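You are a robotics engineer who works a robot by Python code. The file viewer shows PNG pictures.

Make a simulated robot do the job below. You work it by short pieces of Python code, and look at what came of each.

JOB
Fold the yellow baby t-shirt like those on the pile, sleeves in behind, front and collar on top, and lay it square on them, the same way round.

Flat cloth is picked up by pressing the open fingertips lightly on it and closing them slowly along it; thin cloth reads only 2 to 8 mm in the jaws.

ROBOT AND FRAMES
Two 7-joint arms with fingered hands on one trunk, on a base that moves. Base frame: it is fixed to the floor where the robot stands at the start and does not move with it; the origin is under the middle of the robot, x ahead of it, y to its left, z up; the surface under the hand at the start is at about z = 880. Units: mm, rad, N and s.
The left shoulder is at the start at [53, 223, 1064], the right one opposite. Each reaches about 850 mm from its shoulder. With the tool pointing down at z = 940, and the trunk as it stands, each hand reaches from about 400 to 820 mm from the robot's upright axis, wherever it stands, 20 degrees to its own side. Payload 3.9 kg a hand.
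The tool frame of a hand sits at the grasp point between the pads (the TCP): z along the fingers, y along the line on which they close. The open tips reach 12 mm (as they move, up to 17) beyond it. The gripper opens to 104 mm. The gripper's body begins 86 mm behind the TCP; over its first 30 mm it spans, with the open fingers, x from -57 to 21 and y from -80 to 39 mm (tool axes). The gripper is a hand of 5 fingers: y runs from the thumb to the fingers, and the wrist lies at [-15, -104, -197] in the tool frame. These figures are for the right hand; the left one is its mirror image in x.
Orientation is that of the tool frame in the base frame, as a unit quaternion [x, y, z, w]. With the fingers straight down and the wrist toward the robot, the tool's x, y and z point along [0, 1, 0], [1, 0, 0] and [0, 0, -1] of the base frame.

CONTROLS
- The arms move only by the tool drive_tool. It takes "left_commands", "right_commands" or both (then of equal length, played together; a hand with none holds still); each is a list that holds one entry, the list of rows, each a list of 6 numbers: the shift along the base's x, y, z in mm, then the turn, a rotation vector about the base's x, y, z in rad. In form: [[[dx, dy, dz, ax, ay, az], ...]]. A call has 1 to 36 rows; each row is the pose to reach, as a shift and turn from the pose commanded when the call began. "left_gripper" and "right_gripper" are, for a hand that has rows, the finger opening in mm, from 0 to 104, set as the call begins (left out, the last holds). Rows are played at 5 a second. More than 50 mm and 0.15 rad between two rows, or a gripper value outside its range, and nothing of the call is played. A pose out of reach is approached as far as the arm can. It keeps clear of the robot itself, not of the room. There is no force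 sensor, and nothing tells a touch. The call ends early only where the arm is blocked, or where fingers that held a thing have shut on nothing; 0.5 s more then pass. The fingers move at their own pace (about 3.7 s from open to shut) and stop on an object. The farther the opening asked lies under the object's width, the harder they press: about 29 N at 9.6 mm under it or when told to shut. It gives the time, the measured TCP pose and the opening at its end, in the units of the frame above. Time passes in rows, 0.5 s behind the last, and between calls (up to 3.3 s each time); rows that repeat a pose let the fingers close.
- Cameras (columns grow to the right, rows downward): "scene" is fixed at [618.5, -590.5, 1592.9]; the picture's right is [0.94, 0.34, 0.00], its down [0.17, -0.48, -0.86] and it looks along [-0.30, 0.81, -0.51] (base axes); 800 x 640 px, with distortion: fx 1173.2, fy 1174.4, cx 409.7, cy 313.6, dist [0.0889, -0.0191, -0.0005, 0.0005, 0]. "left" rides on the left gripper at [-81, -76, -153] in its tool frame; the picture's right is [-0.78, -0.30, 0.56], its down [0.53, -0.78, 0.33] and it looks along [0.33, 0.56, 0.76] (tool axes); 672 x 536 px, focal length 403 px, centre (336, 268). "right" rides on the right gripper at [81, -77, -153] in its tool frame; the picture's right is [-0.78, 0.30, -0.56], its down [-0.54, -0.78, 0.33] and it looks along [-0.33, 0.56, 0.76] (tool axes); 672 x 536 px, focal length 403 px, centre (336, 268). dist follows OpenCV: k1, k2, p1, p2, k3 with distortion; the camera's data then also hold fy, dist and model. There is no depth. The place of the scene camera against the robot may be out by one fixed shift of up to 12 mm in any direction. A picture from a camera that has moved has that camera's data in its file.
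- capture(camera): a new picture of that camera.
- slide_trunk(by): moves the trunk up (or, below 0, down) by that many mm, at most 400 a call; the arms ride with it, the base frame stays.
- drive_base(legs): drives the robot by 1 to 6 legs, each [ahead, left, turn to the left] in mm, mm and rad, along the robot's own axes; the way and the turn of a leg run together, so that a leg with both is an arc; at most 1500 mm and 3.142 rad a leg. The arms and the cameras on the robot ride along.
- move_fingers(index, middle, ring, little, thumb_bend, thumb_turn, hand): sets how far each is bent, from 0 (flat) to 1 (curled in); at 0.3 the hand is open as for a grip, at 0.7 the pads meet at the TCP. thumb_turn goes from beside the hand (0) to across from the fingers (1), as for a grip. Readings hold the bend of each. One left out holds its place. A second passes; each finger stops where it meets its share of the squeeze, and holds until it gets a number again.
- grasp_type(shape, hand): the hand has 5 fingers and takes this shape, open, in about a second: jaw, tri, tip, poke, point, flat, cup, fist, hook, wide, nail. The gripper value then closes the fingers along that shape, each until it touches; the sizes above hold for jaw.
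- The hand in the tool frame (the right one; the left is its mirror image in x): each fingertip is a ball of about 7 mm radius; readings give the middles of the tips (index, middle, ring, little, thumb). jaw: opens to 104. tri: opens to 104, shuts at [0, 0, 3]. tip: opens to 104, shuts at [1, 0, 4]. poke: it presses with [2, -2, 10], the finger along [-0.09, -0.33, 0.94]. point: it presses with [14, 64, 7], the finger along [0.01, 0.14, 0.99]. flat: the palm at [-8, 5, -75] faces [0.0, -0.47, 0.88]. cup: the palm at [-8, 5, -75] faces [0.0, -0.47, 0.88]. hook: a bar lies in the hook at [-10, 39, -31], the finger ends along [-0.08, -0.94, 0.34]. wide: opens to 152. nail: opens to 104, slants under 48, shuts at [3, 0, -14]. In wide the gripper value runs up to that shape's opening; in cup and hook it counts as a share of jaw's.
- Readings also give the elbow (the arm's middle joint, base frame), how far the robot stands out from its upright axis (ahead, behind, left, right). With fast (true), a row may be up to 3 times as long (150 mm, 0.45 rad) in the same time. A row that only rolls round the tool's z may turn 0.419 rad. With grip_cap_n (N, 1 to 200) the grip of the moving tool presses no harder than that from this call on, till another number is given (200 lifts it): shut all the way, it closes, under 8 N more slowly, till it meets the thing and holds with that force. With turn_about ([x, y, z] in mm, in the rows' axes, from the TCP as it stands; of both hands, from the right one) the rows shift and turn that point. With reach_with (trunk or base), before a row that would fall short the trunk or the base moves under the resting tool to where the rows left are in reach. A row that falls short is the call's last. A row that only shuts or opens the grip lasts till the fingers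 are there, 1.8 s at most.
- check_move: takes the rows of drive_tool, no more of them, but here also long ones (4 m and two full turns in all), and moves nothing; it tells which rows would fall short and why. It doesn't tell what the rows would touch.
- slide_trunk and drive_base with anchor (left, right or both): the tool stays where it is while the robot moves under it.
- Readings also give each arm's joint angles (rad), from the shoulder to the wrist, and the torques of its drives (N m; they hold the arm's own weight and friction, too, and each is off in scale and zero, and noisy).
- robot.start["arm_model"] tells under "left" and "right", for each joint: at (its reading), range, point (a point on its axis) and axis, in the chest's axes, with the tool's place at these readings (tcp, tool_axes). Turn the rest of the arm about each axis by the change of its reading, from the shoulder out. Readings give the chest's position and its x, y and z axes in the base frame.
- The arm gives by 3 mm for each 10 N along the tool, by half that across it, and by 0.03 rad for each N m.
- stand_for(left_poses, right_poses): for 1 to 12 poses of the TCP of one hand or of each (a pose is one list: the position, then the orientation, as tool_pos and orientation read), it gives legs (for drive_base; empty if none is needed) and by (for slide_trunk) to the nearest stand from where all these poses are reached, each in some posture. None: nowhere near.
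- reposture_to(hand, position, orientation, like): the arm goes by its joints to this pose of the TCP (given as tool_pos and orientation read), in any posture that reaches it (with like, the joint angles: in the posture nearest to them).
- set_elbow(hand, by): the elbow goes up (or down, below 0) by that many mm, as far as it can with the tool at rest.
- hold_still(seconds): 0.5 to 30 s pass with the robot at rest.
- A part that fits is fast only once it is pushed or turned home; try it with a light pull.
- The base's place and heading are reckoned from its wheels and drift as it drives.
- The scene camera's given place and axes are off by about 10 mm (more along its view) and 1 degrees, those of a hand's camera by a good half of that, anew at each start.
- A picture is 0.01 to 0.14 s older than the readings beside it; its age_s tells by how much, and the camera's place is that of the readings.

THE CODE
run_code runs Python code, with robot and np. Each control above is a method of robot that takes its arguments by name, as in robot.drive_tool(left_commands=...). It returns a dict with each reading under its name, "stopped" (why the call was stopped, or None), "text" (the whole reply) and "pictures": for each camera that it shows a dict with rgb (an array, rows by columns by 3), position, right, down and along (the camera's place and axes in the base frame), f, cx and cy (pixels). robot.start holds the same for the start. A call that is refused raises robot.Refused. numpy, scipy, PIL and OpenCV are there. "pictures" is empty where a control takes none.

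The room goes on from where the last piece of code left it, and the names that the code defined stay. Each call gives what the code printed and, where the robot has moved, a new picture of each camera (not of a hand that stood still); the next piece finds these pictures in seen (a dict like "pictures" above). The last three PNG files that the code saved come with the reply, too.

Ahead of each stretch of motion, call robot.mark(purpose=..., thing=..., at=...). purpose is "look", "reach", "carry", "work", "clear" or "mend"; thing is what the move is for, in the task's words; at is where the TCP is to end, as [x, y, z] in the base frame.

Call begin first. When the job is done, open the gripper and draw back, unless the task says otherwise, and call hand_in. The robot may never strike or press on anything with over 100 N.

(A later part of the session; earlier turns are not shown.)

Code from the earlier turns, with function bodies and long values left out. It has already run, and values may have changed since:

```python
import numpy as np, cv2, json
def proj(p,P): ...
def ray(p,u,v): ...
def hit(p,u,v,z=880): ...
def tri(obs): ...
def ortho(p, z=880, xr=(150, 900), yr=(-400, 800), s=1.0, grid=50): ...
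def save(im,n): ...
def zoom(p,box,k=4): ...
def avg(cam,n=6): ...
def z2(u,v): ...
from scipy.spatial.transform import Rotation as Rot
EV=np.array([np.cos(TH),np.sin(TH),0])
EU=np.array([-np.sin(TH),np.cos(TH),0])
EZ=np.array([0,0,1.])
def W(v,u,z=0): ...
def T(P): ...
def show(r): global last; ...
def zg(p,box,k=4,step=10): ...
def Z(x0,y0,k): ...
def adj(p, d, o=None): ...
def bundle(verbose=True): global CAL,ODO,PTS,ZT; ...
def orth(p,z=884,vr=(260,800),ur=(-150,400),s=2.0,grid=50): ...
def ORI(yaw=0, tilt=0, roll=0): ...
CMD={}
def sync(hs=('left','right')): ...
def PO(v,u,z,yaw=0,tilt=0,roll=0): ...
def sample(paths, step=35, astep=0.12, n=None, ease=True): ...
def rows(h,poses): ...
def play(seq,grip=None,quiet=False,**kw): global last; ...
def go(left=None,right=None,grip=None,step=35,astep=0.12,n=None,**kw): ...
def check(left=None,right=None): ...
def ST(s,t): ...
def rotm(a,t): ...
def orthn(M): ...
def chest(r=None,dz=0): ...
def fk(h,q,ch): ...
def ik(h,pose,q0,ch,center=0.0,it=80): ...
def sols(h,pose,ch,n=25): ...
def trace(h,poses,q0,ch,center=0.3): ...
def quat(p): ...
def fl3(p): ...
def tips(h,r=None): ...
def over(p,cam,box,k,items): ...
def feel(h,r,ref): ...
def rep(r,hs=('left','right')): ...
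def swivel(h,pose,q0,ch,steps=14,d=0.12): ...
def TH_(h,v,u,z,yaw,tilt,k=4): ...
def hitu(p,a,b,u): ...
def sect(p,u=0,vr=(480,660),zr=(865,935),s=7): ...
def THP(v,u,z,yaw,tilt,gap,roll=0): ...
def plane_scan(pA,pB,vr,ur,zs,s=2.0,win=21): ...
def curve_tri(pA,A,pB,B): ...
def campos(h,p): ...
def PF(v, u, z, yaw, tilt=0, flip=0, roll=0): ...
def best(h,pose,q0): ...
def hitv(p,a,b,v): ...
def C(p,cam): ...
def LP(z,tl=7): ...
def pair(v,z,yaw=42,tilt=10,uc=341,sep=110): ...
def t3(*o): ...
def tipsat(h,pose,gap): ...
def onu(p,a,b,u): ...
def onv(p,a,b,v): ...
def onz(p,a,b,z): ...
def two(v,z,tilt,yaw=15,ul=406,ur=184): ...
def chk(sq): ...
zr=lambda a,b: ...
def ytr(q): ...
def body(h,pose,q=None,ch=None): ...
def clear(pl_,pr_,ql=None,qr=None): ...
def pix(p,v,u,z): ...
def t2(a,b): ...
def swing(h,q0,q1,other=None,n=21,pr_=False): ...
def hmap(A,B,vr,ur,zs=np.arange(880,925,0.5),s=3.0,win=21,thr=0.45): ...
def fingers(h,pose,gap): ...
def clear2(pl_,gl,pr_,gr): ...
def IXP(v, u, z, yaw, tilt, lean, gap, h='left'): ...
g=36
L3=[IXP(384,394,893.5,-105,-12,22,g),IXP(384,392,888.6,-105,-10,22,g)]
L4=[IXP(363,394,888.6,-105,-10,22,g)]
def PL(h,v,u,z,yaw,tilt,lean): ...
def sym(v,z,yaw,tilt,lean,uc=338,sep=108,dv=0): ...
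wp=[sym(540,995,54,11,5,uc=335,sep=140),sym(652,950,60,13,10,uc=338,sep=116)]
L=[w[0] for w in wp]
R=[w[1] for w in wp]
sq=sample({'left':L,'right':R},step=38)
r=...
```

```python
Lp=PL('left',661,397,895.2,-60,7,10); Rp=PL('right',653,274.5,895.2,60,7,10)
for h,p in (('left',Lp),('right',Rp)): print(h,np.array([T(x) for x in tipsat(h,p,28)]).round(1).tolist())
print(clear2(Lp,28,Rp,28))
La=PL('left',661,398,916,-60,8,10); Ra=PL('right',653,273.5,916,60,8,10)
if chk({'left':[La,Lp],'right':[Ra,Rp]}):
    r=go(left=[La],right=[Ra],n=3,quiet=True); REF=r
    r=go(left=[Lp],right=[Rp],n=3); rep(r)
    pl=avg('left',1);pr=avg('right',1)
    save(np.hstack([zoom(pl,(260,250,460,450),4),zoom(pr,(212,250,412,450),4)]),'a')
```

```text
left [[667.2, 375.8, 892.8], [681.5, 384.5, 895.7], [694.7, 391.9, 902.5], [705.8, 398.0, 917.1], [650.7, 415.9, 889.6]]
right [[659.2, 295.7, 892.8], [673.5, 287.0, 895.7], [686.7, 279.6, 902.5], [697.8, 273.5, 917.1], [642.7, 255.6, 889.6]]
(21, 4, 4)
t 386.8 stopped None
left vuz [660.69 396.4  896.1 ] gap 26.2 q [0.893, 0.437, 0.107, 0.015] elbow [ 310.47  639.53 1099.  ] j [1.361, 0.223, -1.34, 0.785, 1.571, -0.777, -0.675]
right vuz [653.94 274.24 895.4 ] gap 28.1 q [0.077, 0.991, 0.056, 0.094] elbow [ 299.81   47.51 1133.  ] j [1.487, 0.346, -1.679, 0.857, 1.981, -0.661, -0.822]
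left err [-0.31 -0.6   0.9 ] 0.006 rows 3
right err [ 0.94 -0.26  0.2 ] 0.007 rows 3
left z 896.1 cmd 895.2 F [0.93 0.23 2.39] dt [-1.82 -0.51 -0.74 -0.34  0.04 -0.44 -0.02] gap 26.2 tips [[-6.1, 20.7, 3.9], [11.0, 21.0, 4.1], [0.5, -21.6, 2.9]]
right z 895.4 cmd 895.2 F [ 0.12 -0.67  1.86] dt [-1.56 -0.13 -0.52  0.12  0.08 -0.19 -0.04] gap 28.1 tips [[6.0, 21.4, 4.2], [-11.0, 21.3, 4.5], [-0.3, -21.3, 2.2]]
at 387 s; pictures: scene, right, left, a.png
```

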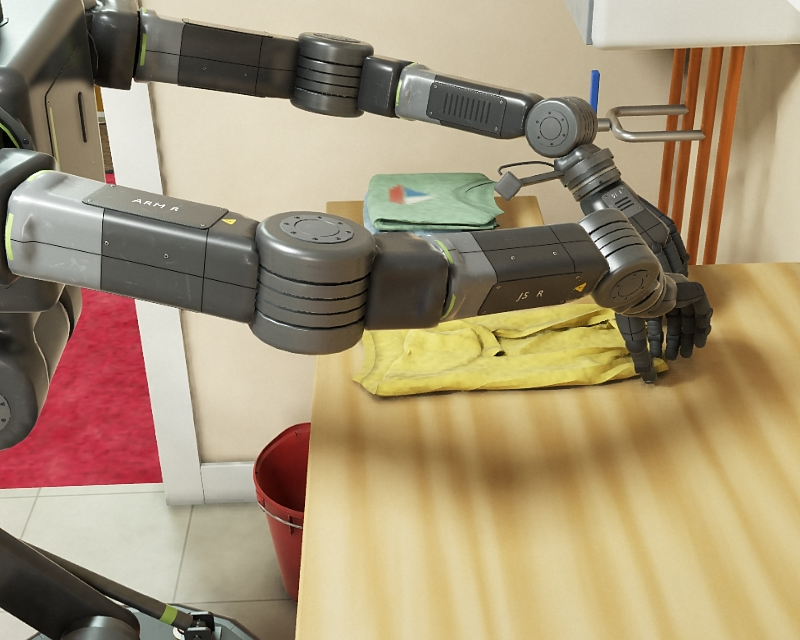

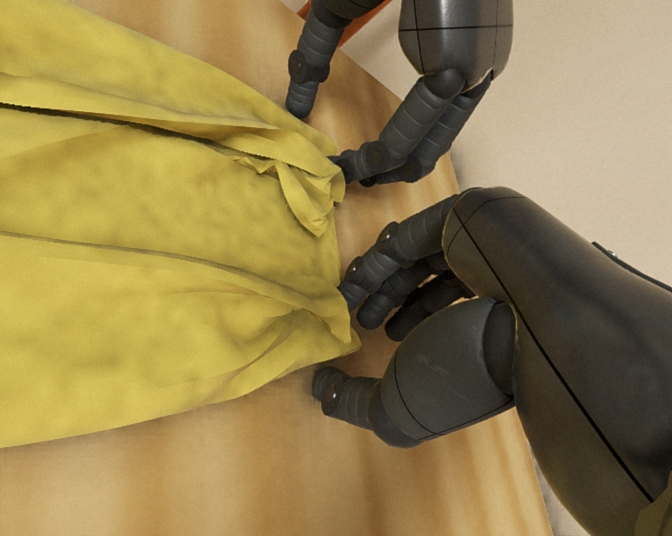

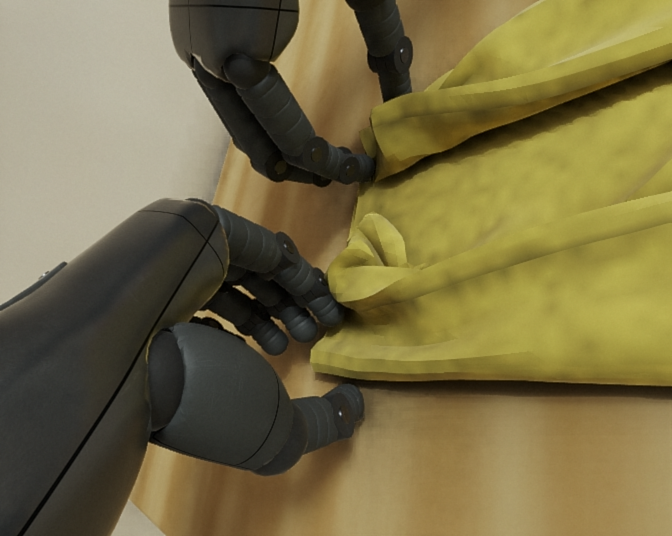

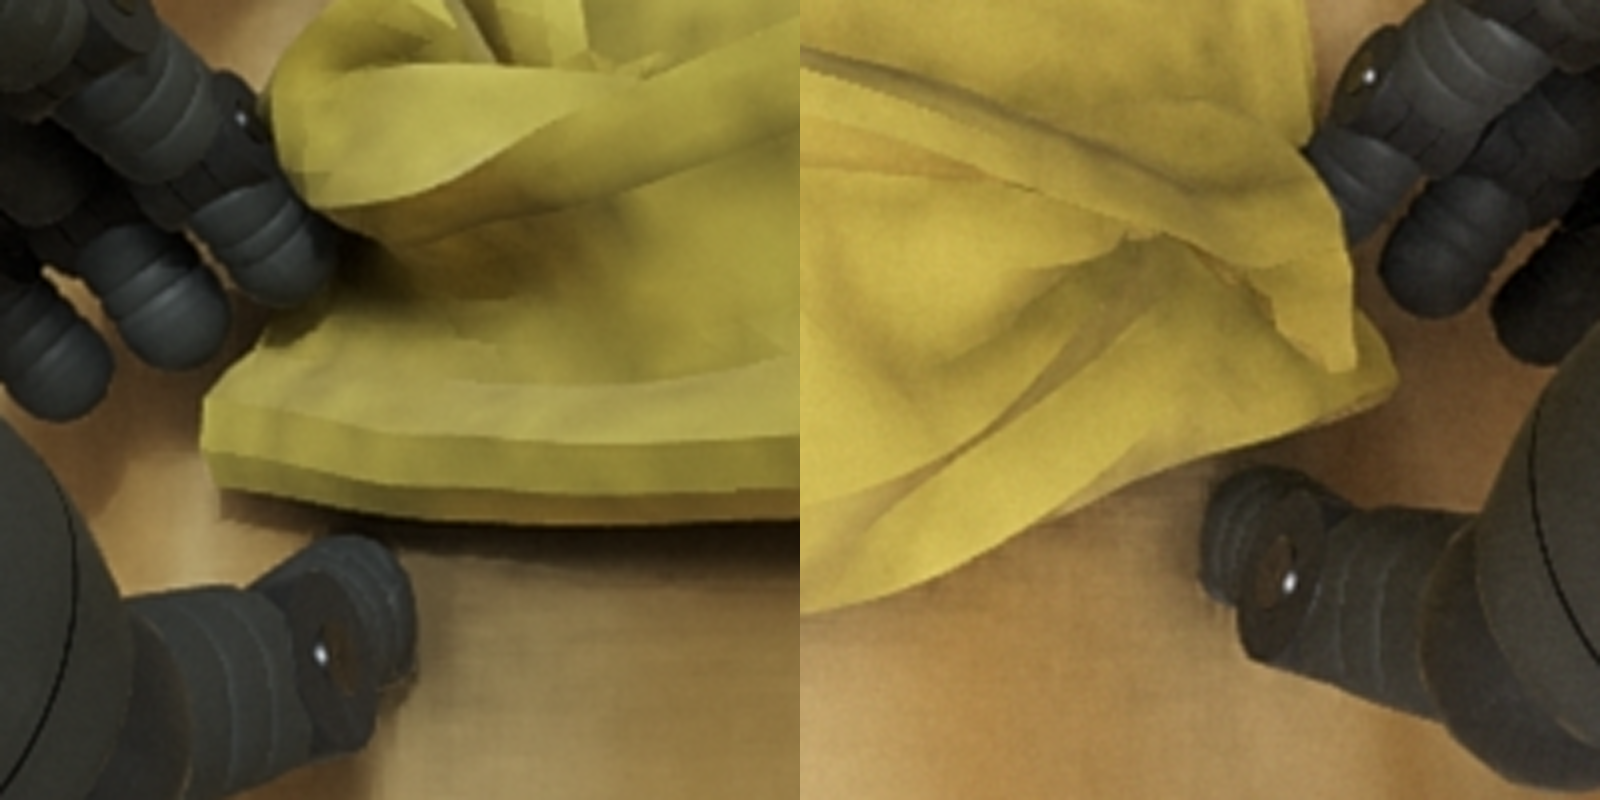

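```python
Lp=PL('left',659,396,895.0,-60,7,10); Rp=PL('right',650,275,895.0,60,7,10)
r=play({'left':[Lp]*7,'right':[Rp]*7},{'left':0,'right':0},quiet=True)
print(r['left_fingertips'],r['right_fingertips'],r['left_finger_gap'],r['right_finger_gap'])
robot.mark(purpose='work',thing='yellow t-shirt, folded in half',at=fl3(W(352,262,912)))
r=go(left=[PL('left',650,398,935,-60,9,12)],right=[PL('right',644,273,935,60,9,12)],n=3)
ps=avg('scene',1)
save(zoom(ps,(500,270,720,420),5),'a')
```

```text
[[-5.6, 4.9, 4.7], [11.1, 2.2, 5.1], [28.8, 0.4, -0.7], [41.5, 1.6, -11.7], [0.1, -7.7, 4.0]] [[10.3, 1.8, 4.1], [-10.4, 1.8, 5.4], [-27.3, 0.1, -0.2], [-43.3, 1.9, -12.0], [-0.2, -9.4, 4.0]] 0.0 0.0
t 390.1 stopped None
left vuz [649.51 397.52 934.4 ] gap 0.0 q [0.888, 0.44, 0.128, 0.025] elbow [ 307.62  672.95 1118.  ] j [1.426, 0.328, -1.41, 0.998, 1.529, -0.744, -0.501]
right vuz [644.83 272.7  934.5 ] gap 0.0 q [0.08, 0.988, 0.069, 0.11] elbow [ 293.92   21.88 1162.  ] j [1.587, 0.429, -1.749, 1.037, 1.941, -0.604, -0.688]
left err [-0.49 -0.48 -0.6 ] 0.001 rows 3
right err [ 0.83 -0.3  -0.5 ] 0.003 rows 3
at 391 s; pictures: scene, right, left, a.png
```

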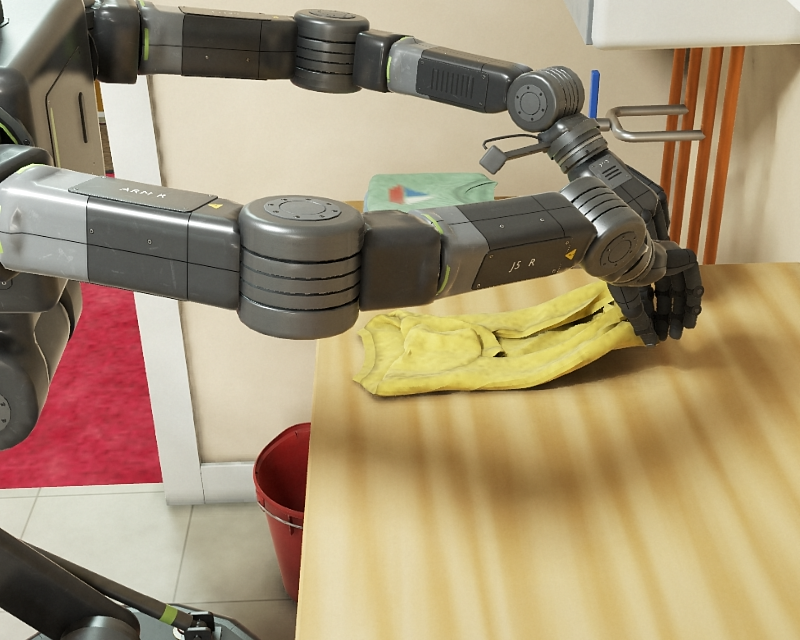

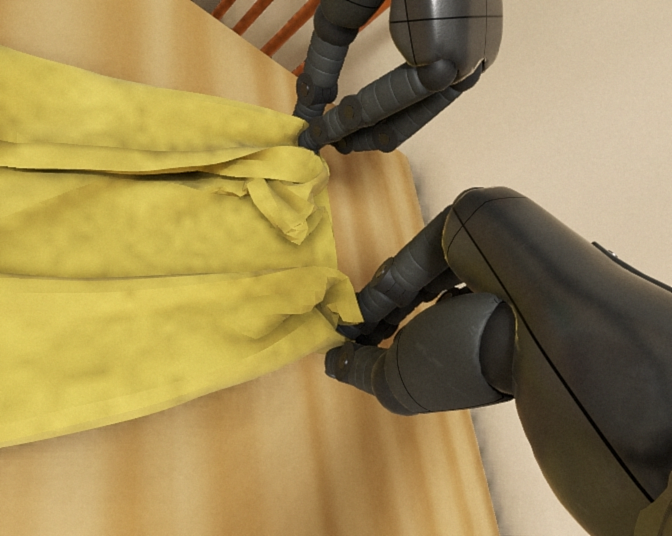

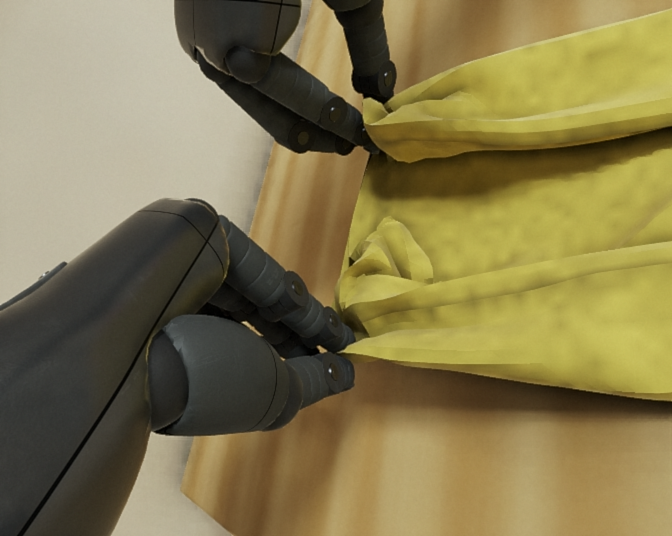

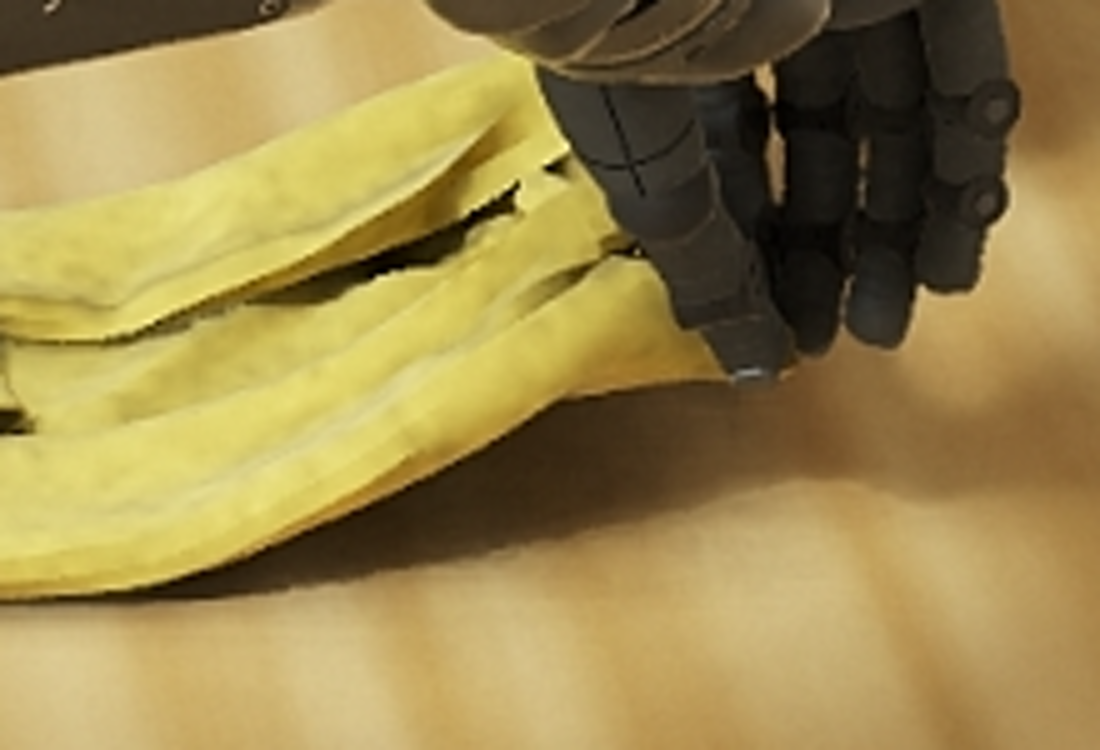

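```python
wp=[sym(612,988,59,13,14,uc=334,sep=126,dv=3),sym(560,1022,58,17,17,uc=331,sep=126,dv=2),sym(500,1033,57,21,19,uc=328,sep=126,dv=0),
    sym(440,1014,56,24,21,uc=325,sep=126,dv=-1),sym(390,972,55,27,23,uc=323,sep=126,dv=-2),sym(360,928,55,29,24,uc=322,sep=126,dv=-3)]
L=[w[0] for w in wp];R=[w[1] for w in wp]
sq=sample({'left':L,'right':R},step=26); print(len(sq['left']),min(clear2(a,0,b,0)[0] for a,b in zip(sq['left'],sq['right'])))
if chk(sq):
    r=play(sq)
    ps=avg('scene',2);pl=avg('left',2);pr=avg('right',2)
    save(zoom(ps,(330,270,560,440),5),'a')
```

```text
16 36
t 395.1 stopped None
left vuz [356.91 384.91 928.1 ] gap 0.0 q [0.81, 0.495, 0.292, 0.119] elbow [ 198.58  799.21 1023.  ] j [0.96, 0.759, -1.501, 2.417, -0.14, -1.093, 0.876]
right vuz [363.17 258.65 928.5 ] gap 0.0 q [0.161, 0.935, 0.219, 0.23] elbow [ 138.03 -139.96 1104.  ] j [1.197, 1.094, -1.737, 2.443, -0.218, -0.785, 1.082]
left err [-0.09 -0.09  0.1 ] 0.004 rows 16
right err [ 0.17 -0.35  0.5 ] 0.004 rows 16
at 395 s; pictures: scene, right, left, a.png
```

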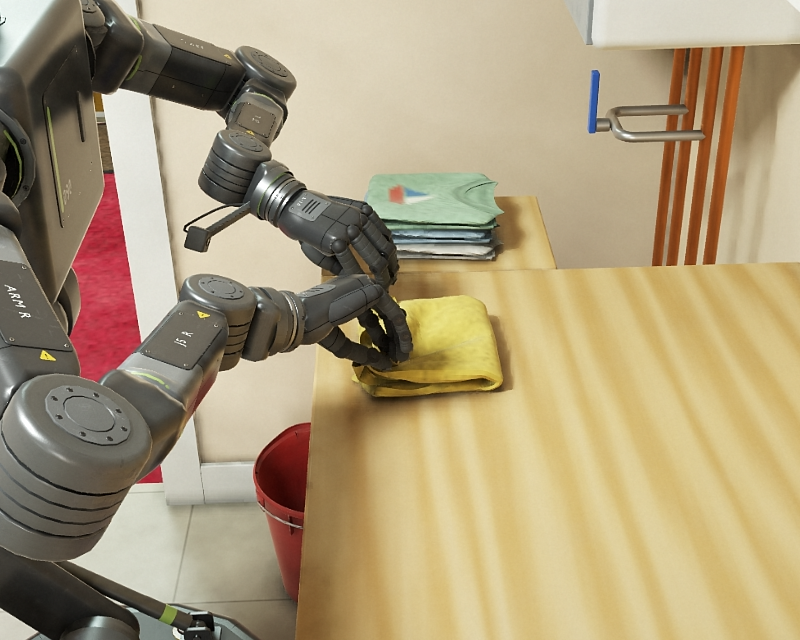

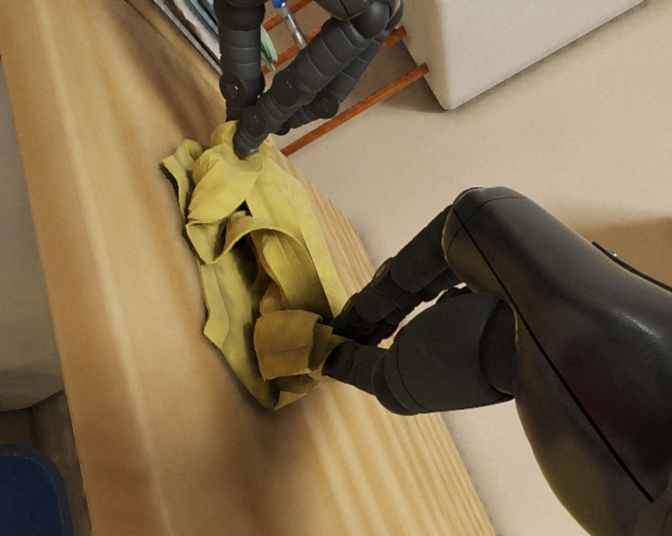

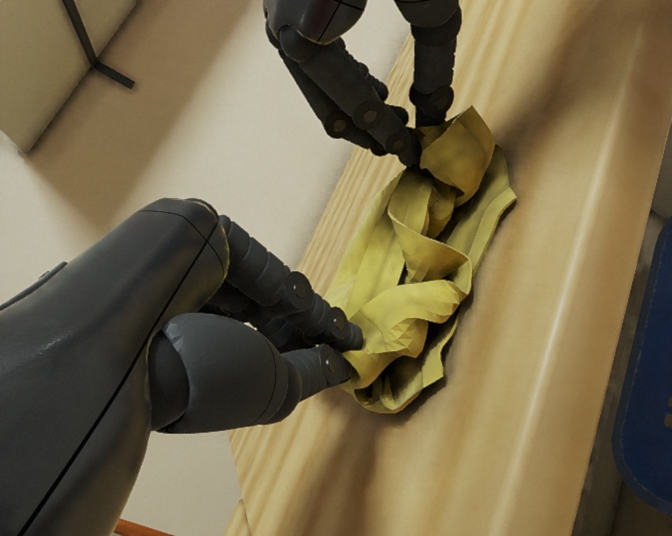

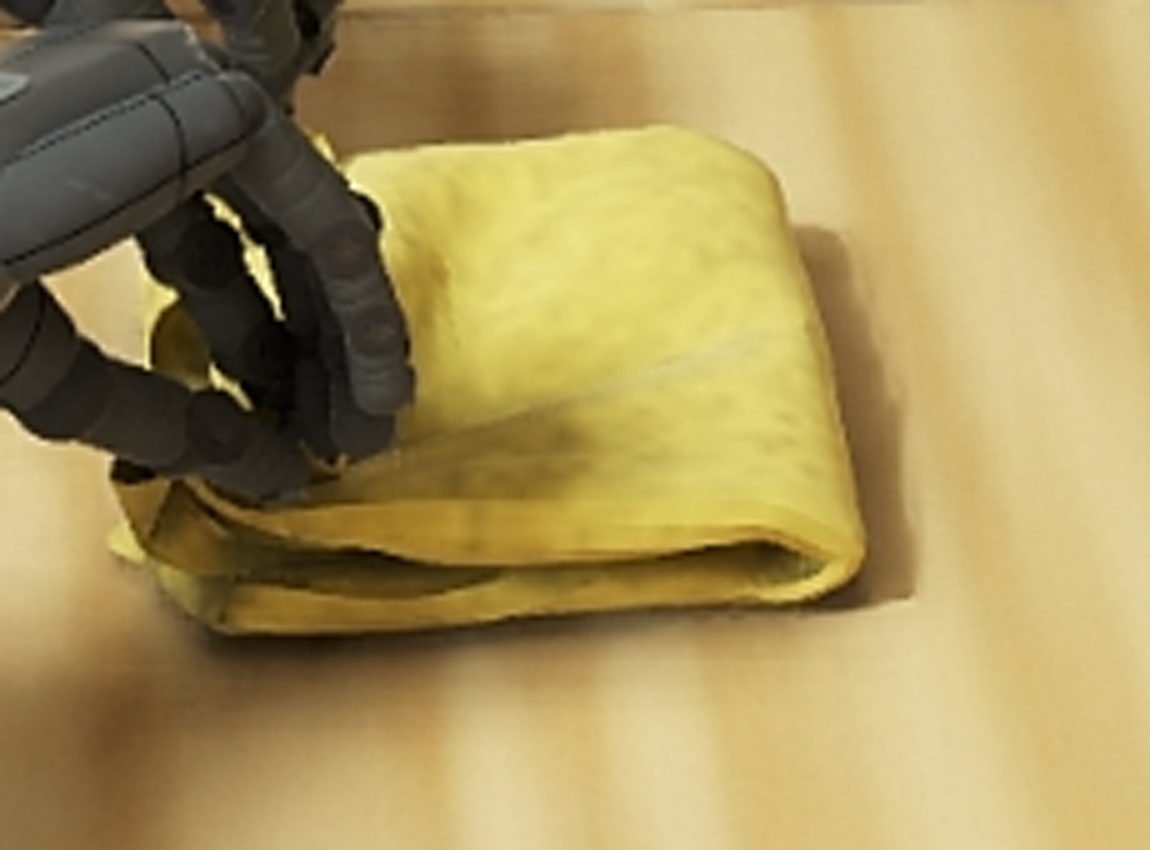

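```python
A=C(pl,'left');B=C(pr,'right');S=C(ps,'scene')
zs=Z(330,270,5)
print('fold right',onu(S,*zs(866,545),249),'fold left',[onz(S,*zs(778,185),z_) for z_ in (900,910)],'collar r',onz(S,*zs(108,545),884))
print('top of fold',onu(S,*zs(770,505),252),onu(S,*zs(400,500),255))
save(np.hstack([zoom(pl,(320,90,540,430),3),zoom(pr,(140,90,360,430),3)]),'a')
save(np.hstack([orth(A,905,(290,420),(220,430),4),orth(B,905,(290,420),(220,430),4)]),'b')
print(T(A['position']),T(B['position']))
```

```text
fold right [486.4 249.  899.6] fold left [array([482.8, 399.7, 900. ]), array([480.9, 382.7, 910. ])] collar r [325.6 283.2 884. ]
top of fold [466.2 252.  908.6] [388.2 255.  911.3]
[177.18 398.13 984.96] [178.15 238.6  982.63]
at 395 s; pictures: a.png, b.png
```

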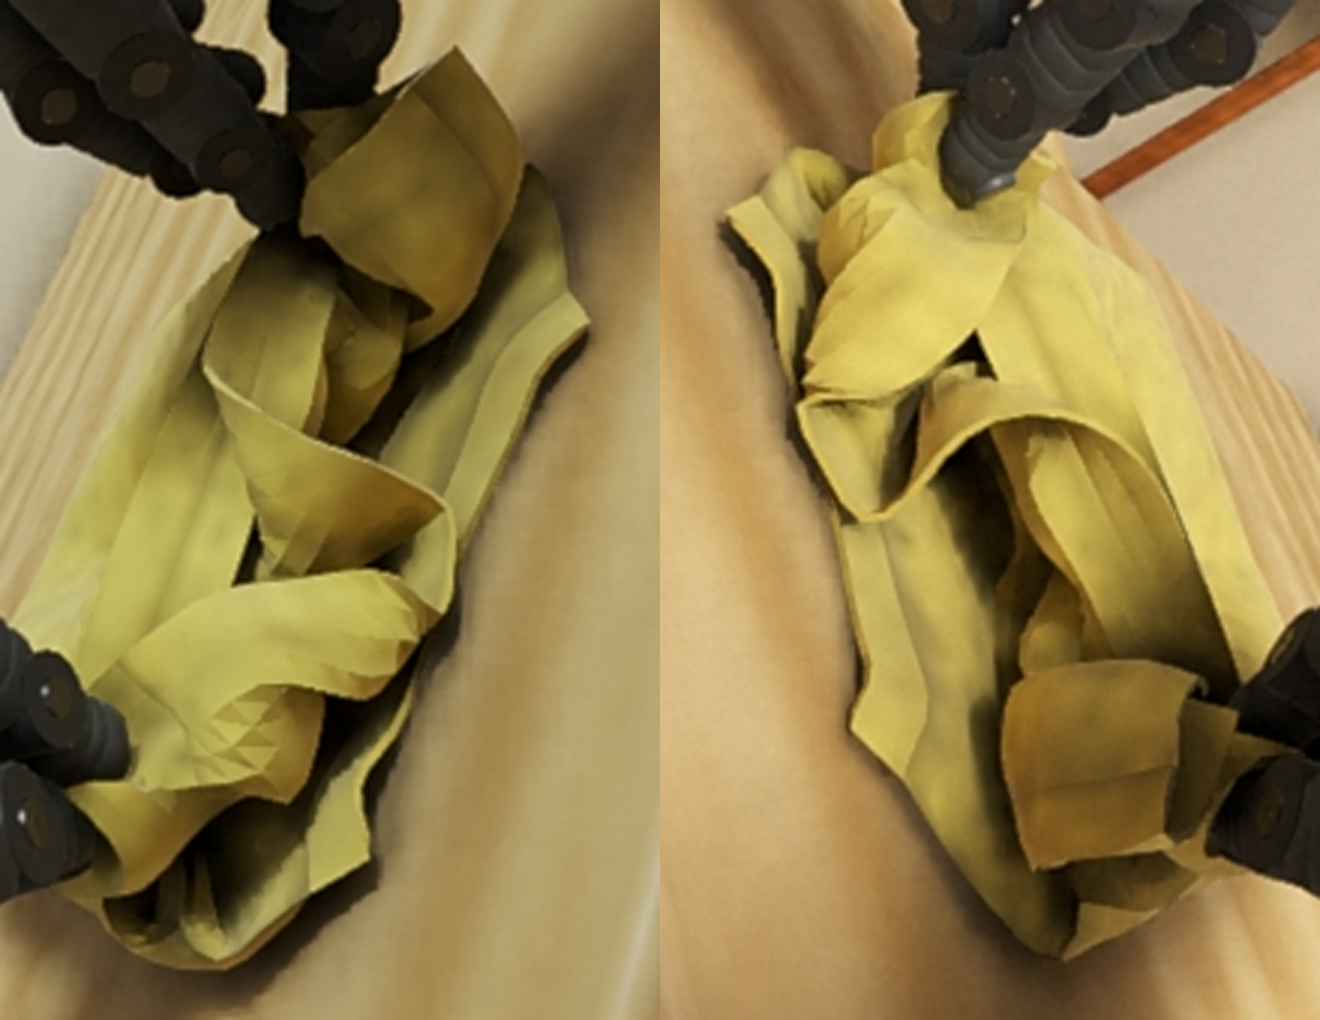

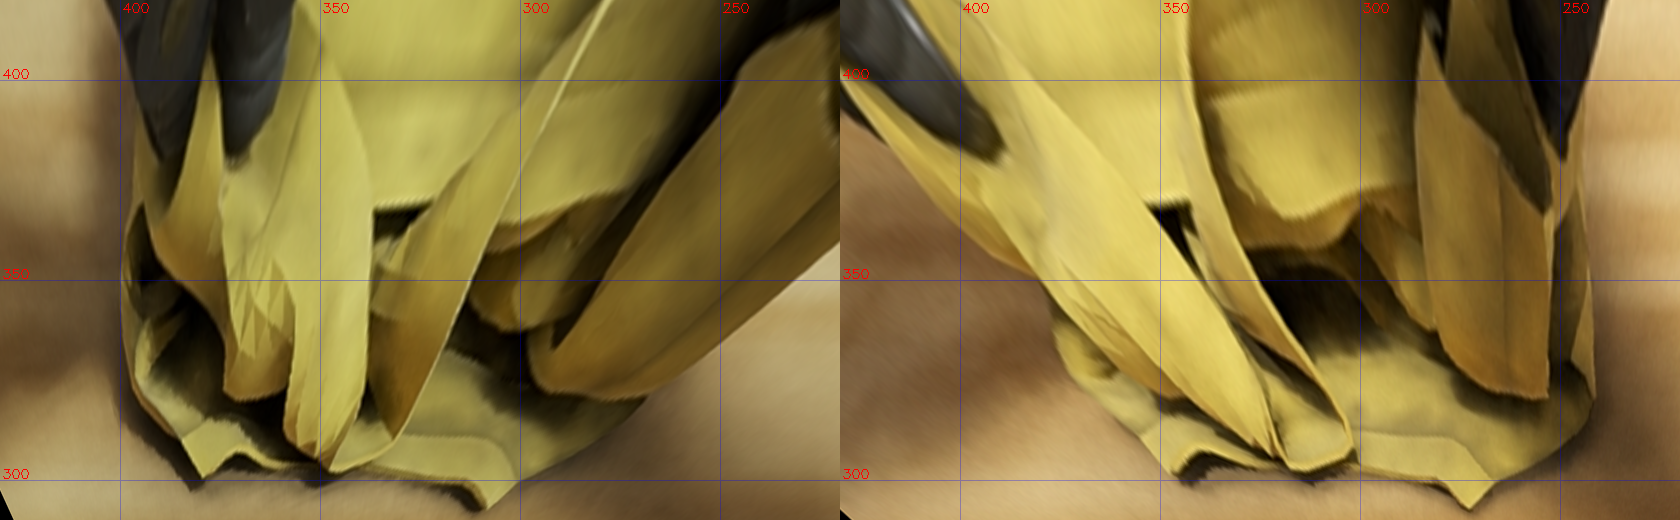

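```python
def pitch(p,deg):  # + : fingers swing to +v
    return (p[0],Rot.from_rotvec(-np.radians(deg)*EU)*p[1])
def symp(v,z,th,uc=322,sep=126,dv=-3,yaw=60,tilt=7,lean=10):
    a,b=sym(v,z,yaw,tilt,lean,uc,sep,dv); return pitch(a,th),pitch(b,th)
print(T(symp(400,950,45)[1][1].apply([0,0,1])),T(CMD['right'][1].apply([0,0,1])))
wp=[symp(400,985,28),symp(462,1022,34),symp(425,1000,42),symp(398,968,46)]
L=[w[0] for w in wp];R=[w[1] for w in wp]
sq=sample({'left':L,'right':R},step=24); print(len(sq['left']),min(clear2(a,0,b,0)[0] for a,b in zip(sq['left'],sq['right'])))
if chk(sq):
    robot.mark(purpose='work',thing='yellow t-shirt, folded in half',at=fl3(R[-1][0]))
    r=play(sq)
    ps=avg('scene',2);pl=avg('left',2);pr=avg('right',2)
    save(zoom(ps,(330,250,560,420),5),'a')
```

```text
[ 0.84  0.02 -0.54] [ 0.59  0.13 -0.8 ]
11 34
t 397.7 stopped None
left vuz [394.48 384.38 968.  ] gap 0.0 q [0.785, 0.381, 0.486, 0.044] elbow [ 213.83  788.84 1030.  ] j [1.023, 0.721, -1.562, 2.375, -0.379, -1.098, 0.604]
right vuz [401.15 258.6  968.  ] gap 0.0 q [0.065, 0.871, 0.221, 0.434] elbow [ 152.5  -130.65 1100.  ] j [1.218, 1.044, -1.754, 2.41, -0.487, -0.843, 0.859]
left err [-0.52 -0.62  0.  ] 0.006 rows 11
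right err [ 0.15 -0.4   0.  ] 0.003 rows 11
at 398 s; pictures: scene, right, left, a.png
```

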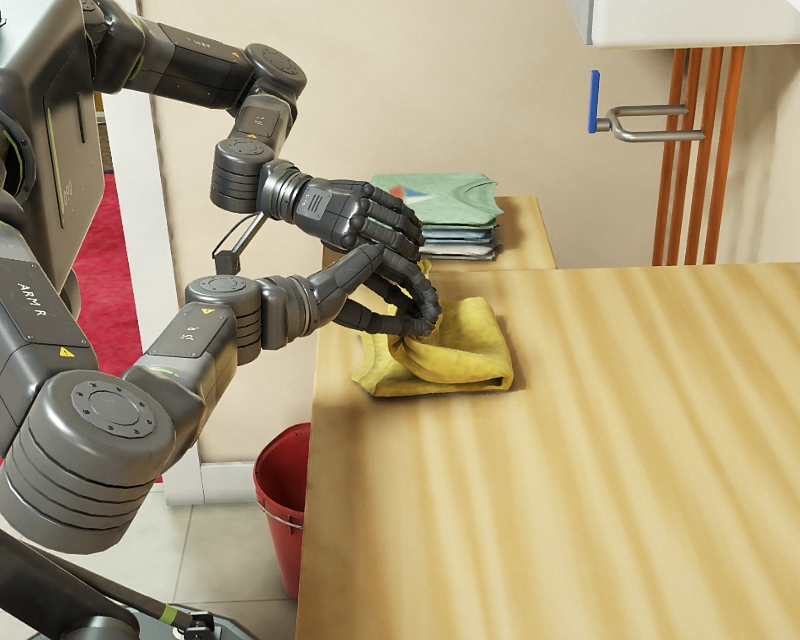

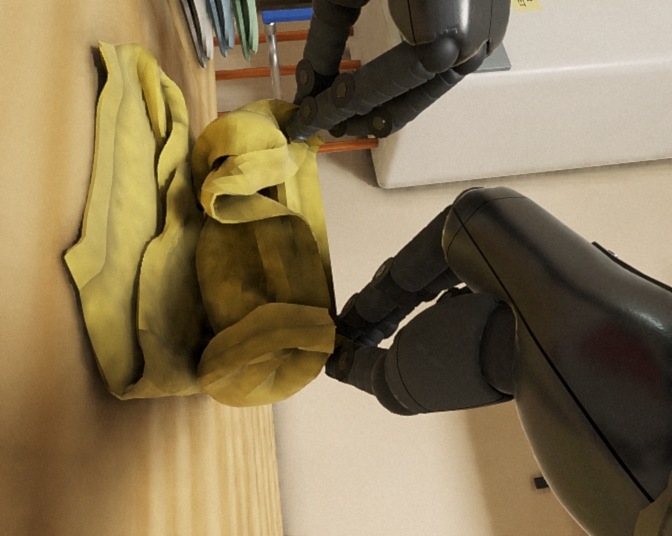

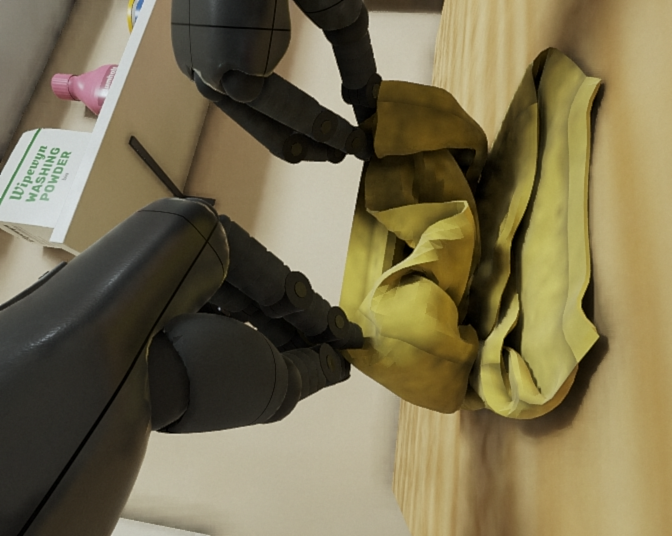

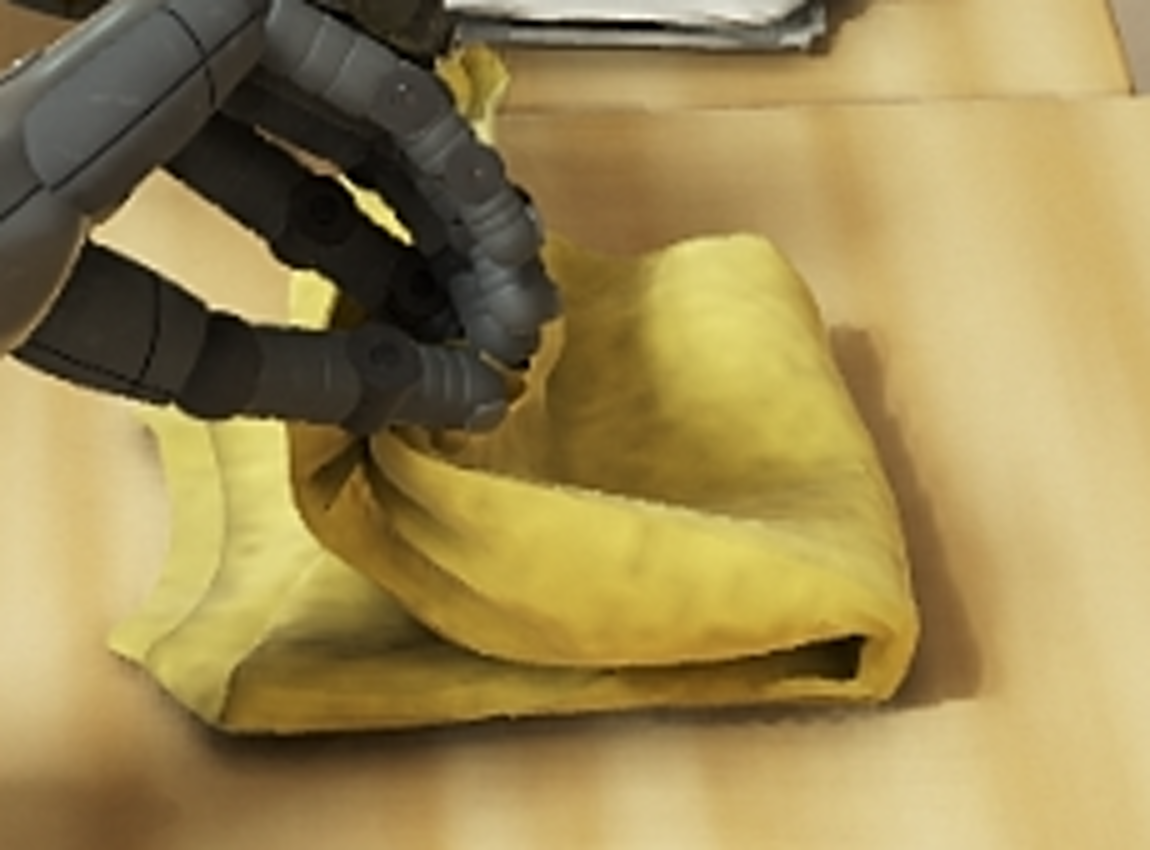

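```python
def GP(h,v,u,z,th,psi):
    s=1 if h=='right' else -1
    R_=ORI(0,0)*Rot.from_euler('y',s*psi,degrees=True)
    return pitch((W(v,u,z),R_),th)
def gp2(v,z,th,psi,uc=322,sep=116,dv=0): return GP('left',v+dv,uc+sep/2,z,th,psi),GP('right',v-dv,uc-sep/2,z,th,psi)
a,b=gp2(272,886,62,30); print('zax',T(a[1].apply([0,0,1])).round(2),T(b[1].apply([0,0,1])).round(2))
ch0=chest()
for back in (100,150,200):
  for dz in (0,-100):
    ch=(ch0[0]-back*EV+dz*EZ,ch0[1]); out=[]
    for (a,b) in (symp(350,925,58),gp2(240,886,62,30),gp2(275,886,62,30),gp2(400,1100,0,30)):
        for h,p in (('left',a),('right',b)):
            q,e,el,m=ik(h,p,last[h+'_joint angles'],ch,center=0.3,it=120); out.append(f'{h[0]} e{e:.0f} m{m:.2f} j6 {q[5]:.2f} el{T(el).round().astype(int).tolist()}')
    print(back,dz); print('   '+'\n   '.join([' | '.join(out[i:i+2]) for i in range(0,8,2)]))
print(clear2(*[x for p in gp2(272,886,62,30) for x in (p,40)]))
```

```text
zax [ 0.76 -0.5  -0.41] [ 0.76  0.5  -0.41]
100 0
   l e0 m0.42 j6 -0.74 el[55, 774, 955] | r e0 m0.40 j6 -0.61 el[21, -108, 1005]
   l e0 m0.43 j6 -0.85 el[-59, 773, 907] | r e0 m0.38 j6 -0.92 el[-63, -112, 970]
   l e0 m0.49 j6 -0.78 el[-44, 765, 904] | r e0 m0.45 j6 -0.85 el[-48, -105, 965]
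   l e0 m0.70 j6 -1.21 el[178, 756, 1172] | r e0 m0.68 j6 -1.12 el[127, -85, 1179]
100 -100
   l e0 m0.23 j6 -0.91 el[99, 780, 902] | r e0 m0.20 j6 -0.70 el[45, -124, 959]
   l e0 m0.13 j6 -0.82 el[-52, 771, 806] | r e0 m0.08 j6 -0.85 el[-62, -129, 894]
   l e0 m0.20 j6 -0.76 el[-33, 765, 806] | r e0 m0.16 j6 -0.77 el[-48, -121, 885]
   l e0 m0.74 j6 -1.27 el[174, 744, 1148] | r e0 m0.77 j6 -1.24 el[132, -70, 1138]
150 0
   l e0 m0.57 j6 -0.65 el[29, 764, 966] | r e0 m0.55 j6 -0.52 el[-4, -94, 1006]
   l e0 m0.52 j6 -0.75 el[-88, 761, 903] | r e0 m0.48 j6 -0.82 el[-92, -101, 962]
   l e0 m0.60 j6 -0.68 el[-74, 750, 900] | r e0 m0.56 j6 -0.76 el[-77, -91, 957]
   l e0 m0.83 j6 -1.18 el[140, 733, 1166] | r e0 m0.90 j6 -1.09 el[98, -61, 1176]
150 -100
   l e0 m0.39 j6 -0.79 el[66, 775, 918] | r e0 m0.37 j6 -0.60 el[17, -111, 962]
   l e0 m0.24 j6 -0.74 el[-76, 761, 806] | r e0 m0.19 j6 -0.74 el[-93, -116, 881]
   l e0 m0.33 j6 -0.68 el[-59, 752, 806] | r e0 m0.29 j6 -0.64 el[-81, -103, 869]
   l e0 m0.76 j6 -1.25 el[139, 719, 1139] | r e0 m0.79 j6 -1.22 el[103, -44, 1135]
200 0
   l e0 m0.74 j6 -0.55 el[1, 749, 974] | r e0 m0.73 j6 -0.43 el[-30, -76, 1005]
   l e0 m0.64 j6 -0.65 el[-118, 745, 899] | r e0 m0.56 j6 -0.73 el[-120, -86, 954]
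   l e0 m0.73 j6 -0.58 el[-101, 732, 897] | r e0 m0.51 j6 -0.67 el[-102, -75, 950]
   l e0 m0.83 j6 -1.15 el[103, 703, 1164] | r e0 m0.93 j6 -1.07 el[70, -30, 1175]
200 -100
   l e0 m0.56 j6 -0.67 el[32, 764, 929] | r e0 m0.55 j6 -0.50 el[-10, -95, 965]
   l e0 m0.37 j6 -0.65 el[-102, 748, 806] | r e0 m0.33 j6 -0.60 el[-126, -96, 863]
   l e0 m0.47 j6 -0.57 el[-86, 735, 805] | r e0 m0.44 j6 -0.49 el[-114, -78, 848]
   l e0 m0.77 j6 -1.23 el[103, 686, 1133] | r e0 m0.80 j6 -1.21 el[75, -10, 1134]
(77, 70, 70)
at 398 s; pictures: none, as the robot has not moved
```

```python
robot.mark(purpose='work',thing='yellow t-shirt, folded in half',at=fl3(CMD['right'][0]))
old=dict(CMD)
r=robot.drive_base(legs=[[-120,0,0]],anchor='both'); show(r); print(r['robot x, y, heading'], r['stopped'])
sync()
for h in old: print(h,T(CMD[h][0]-old[h][0]),(CMD[h][1]*old[h][1].inv()).magnitude())
ps=avg('scene',2)
save(over(ps,'scene',(330,200,560,420),4,[(c,7,(255,0,0)) for h in ('left','right') for c in tips(h)]),'a')
```

```text
t 401.1 stopped None
left vuz [396.58 384.52 966.8 ] gap 0.0 q [0.786, 0.381, 0.484, 0.044] elbow [ 121.19  775.12 1058.  ] j [1.159, 0.665, -1.51, 1.993, -0.244, -0.775, 0.66]
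right vuz [402.63 259.09 967.2 ] gap 0.0 q [0.064, 0.871, 0.222, 0.433] elbow [  75.01 -100.89 1106.  ] j [1.297, 0.899, -1.665, 2.011, -0.377, -0.569, 0.904]
[-274.0, 287.1, 0.369] None
left [ 1.58 -0.48 -1.2 ] 0.004075926116408318
right [ 1.63  0.09 -0.8 ] 0.0021811560341915863
at 401 s; pictures: scene, a.png
```

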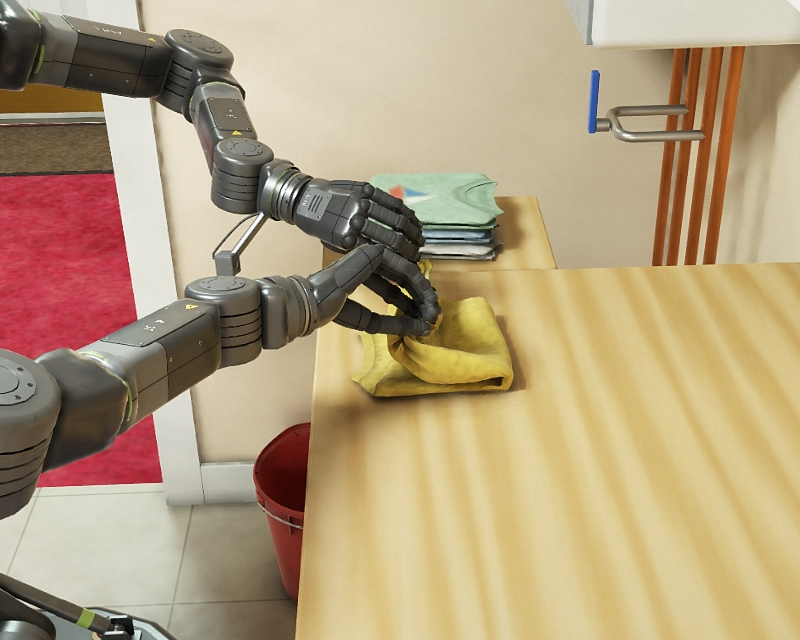

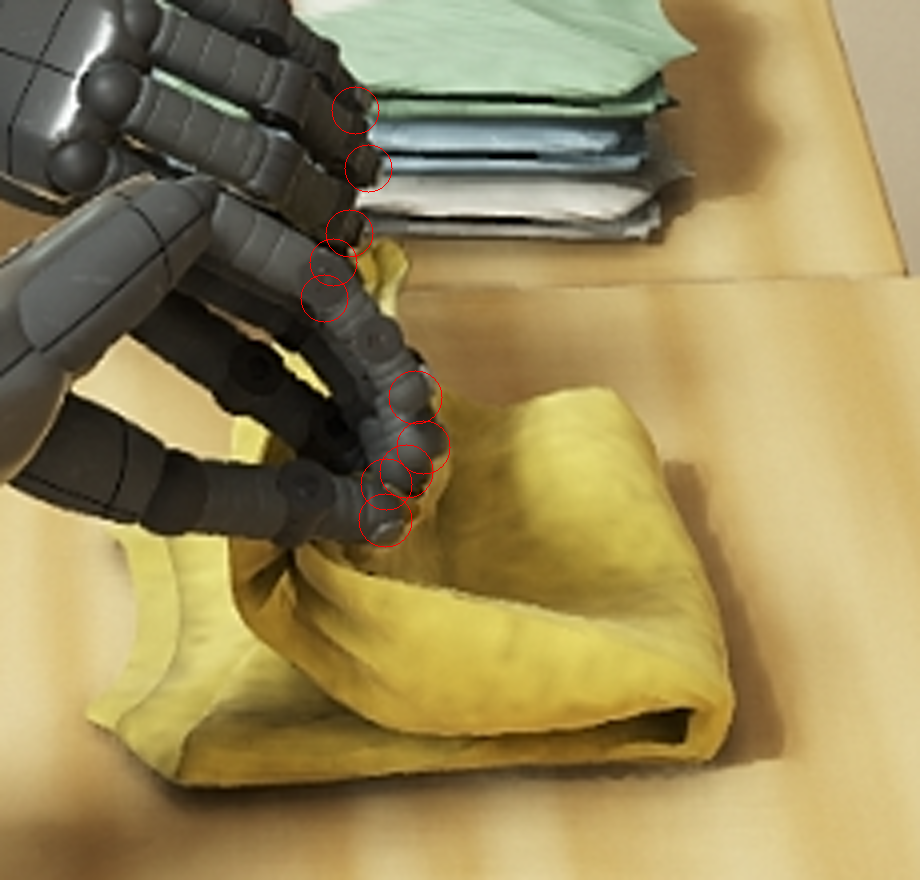

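```python
def tableclear(h,pose,gap):
    m=1e9
    for c,r_ in fingers(h,pose,gap):
        t=T(c); dv=max(285-t[0],0); dz=max(t[2]-881,0) if t[2]>850 else 850-t[2]
        m=min(m,np.hypot(dv,dz)-r_)
    return round(m,1)
wp=[symp(388,955,54,dv=1),symp(374,936,62,dv=3)]
for a,b in wp+[symp(345,930,62,dv=3)]: print(tableclear('left',a,0),tableclear('right',b,30),clear2(a,30,b,30))
L=[w[0] for w in wp];R=[w[1] for w in wp]
sq=sample({'left':L,'right':R},step=14,astep=0.1)
if chk(sq):
    r=play(sq)
    ps=avg('scene',2);pl=avg('left',2);pr=avg('right',2)
    save(zoom(ps,(330,250,560,420),5),'a')
```

```text
60.1 53.3 (23, 4, 4)
36.9 33.4 (23, 4, 4)
34.5 27.4 (23, 4, 4)
t 403.2 stopped None
left vuz [375.54 384.92 936.7 ] gap 0.0 q [0.718, 0.348, 0.6, 0.056] elbow [ 79.41 770.22 991.  ] j [0.862, 0.648, -1.442, 1.937, -0.899, -0.754, 0.833]
right vuz [369.67 258.21 937.  ] gap 0.0 q [0.056, 0.796, 0.272, 0.538] elbow [  38.25 -101.32 1038.  ] j [0.934, 0.899, -1.529, 1.997, -1.072, -0.675, 1.124]
left err [-1.46 -0.08  0.7 ] 0.004 rows 5
right err [-1.33 -0.79  1.  ] 0.003 rows 5
at 403 s; pictures: scene, right, left, a.png
```

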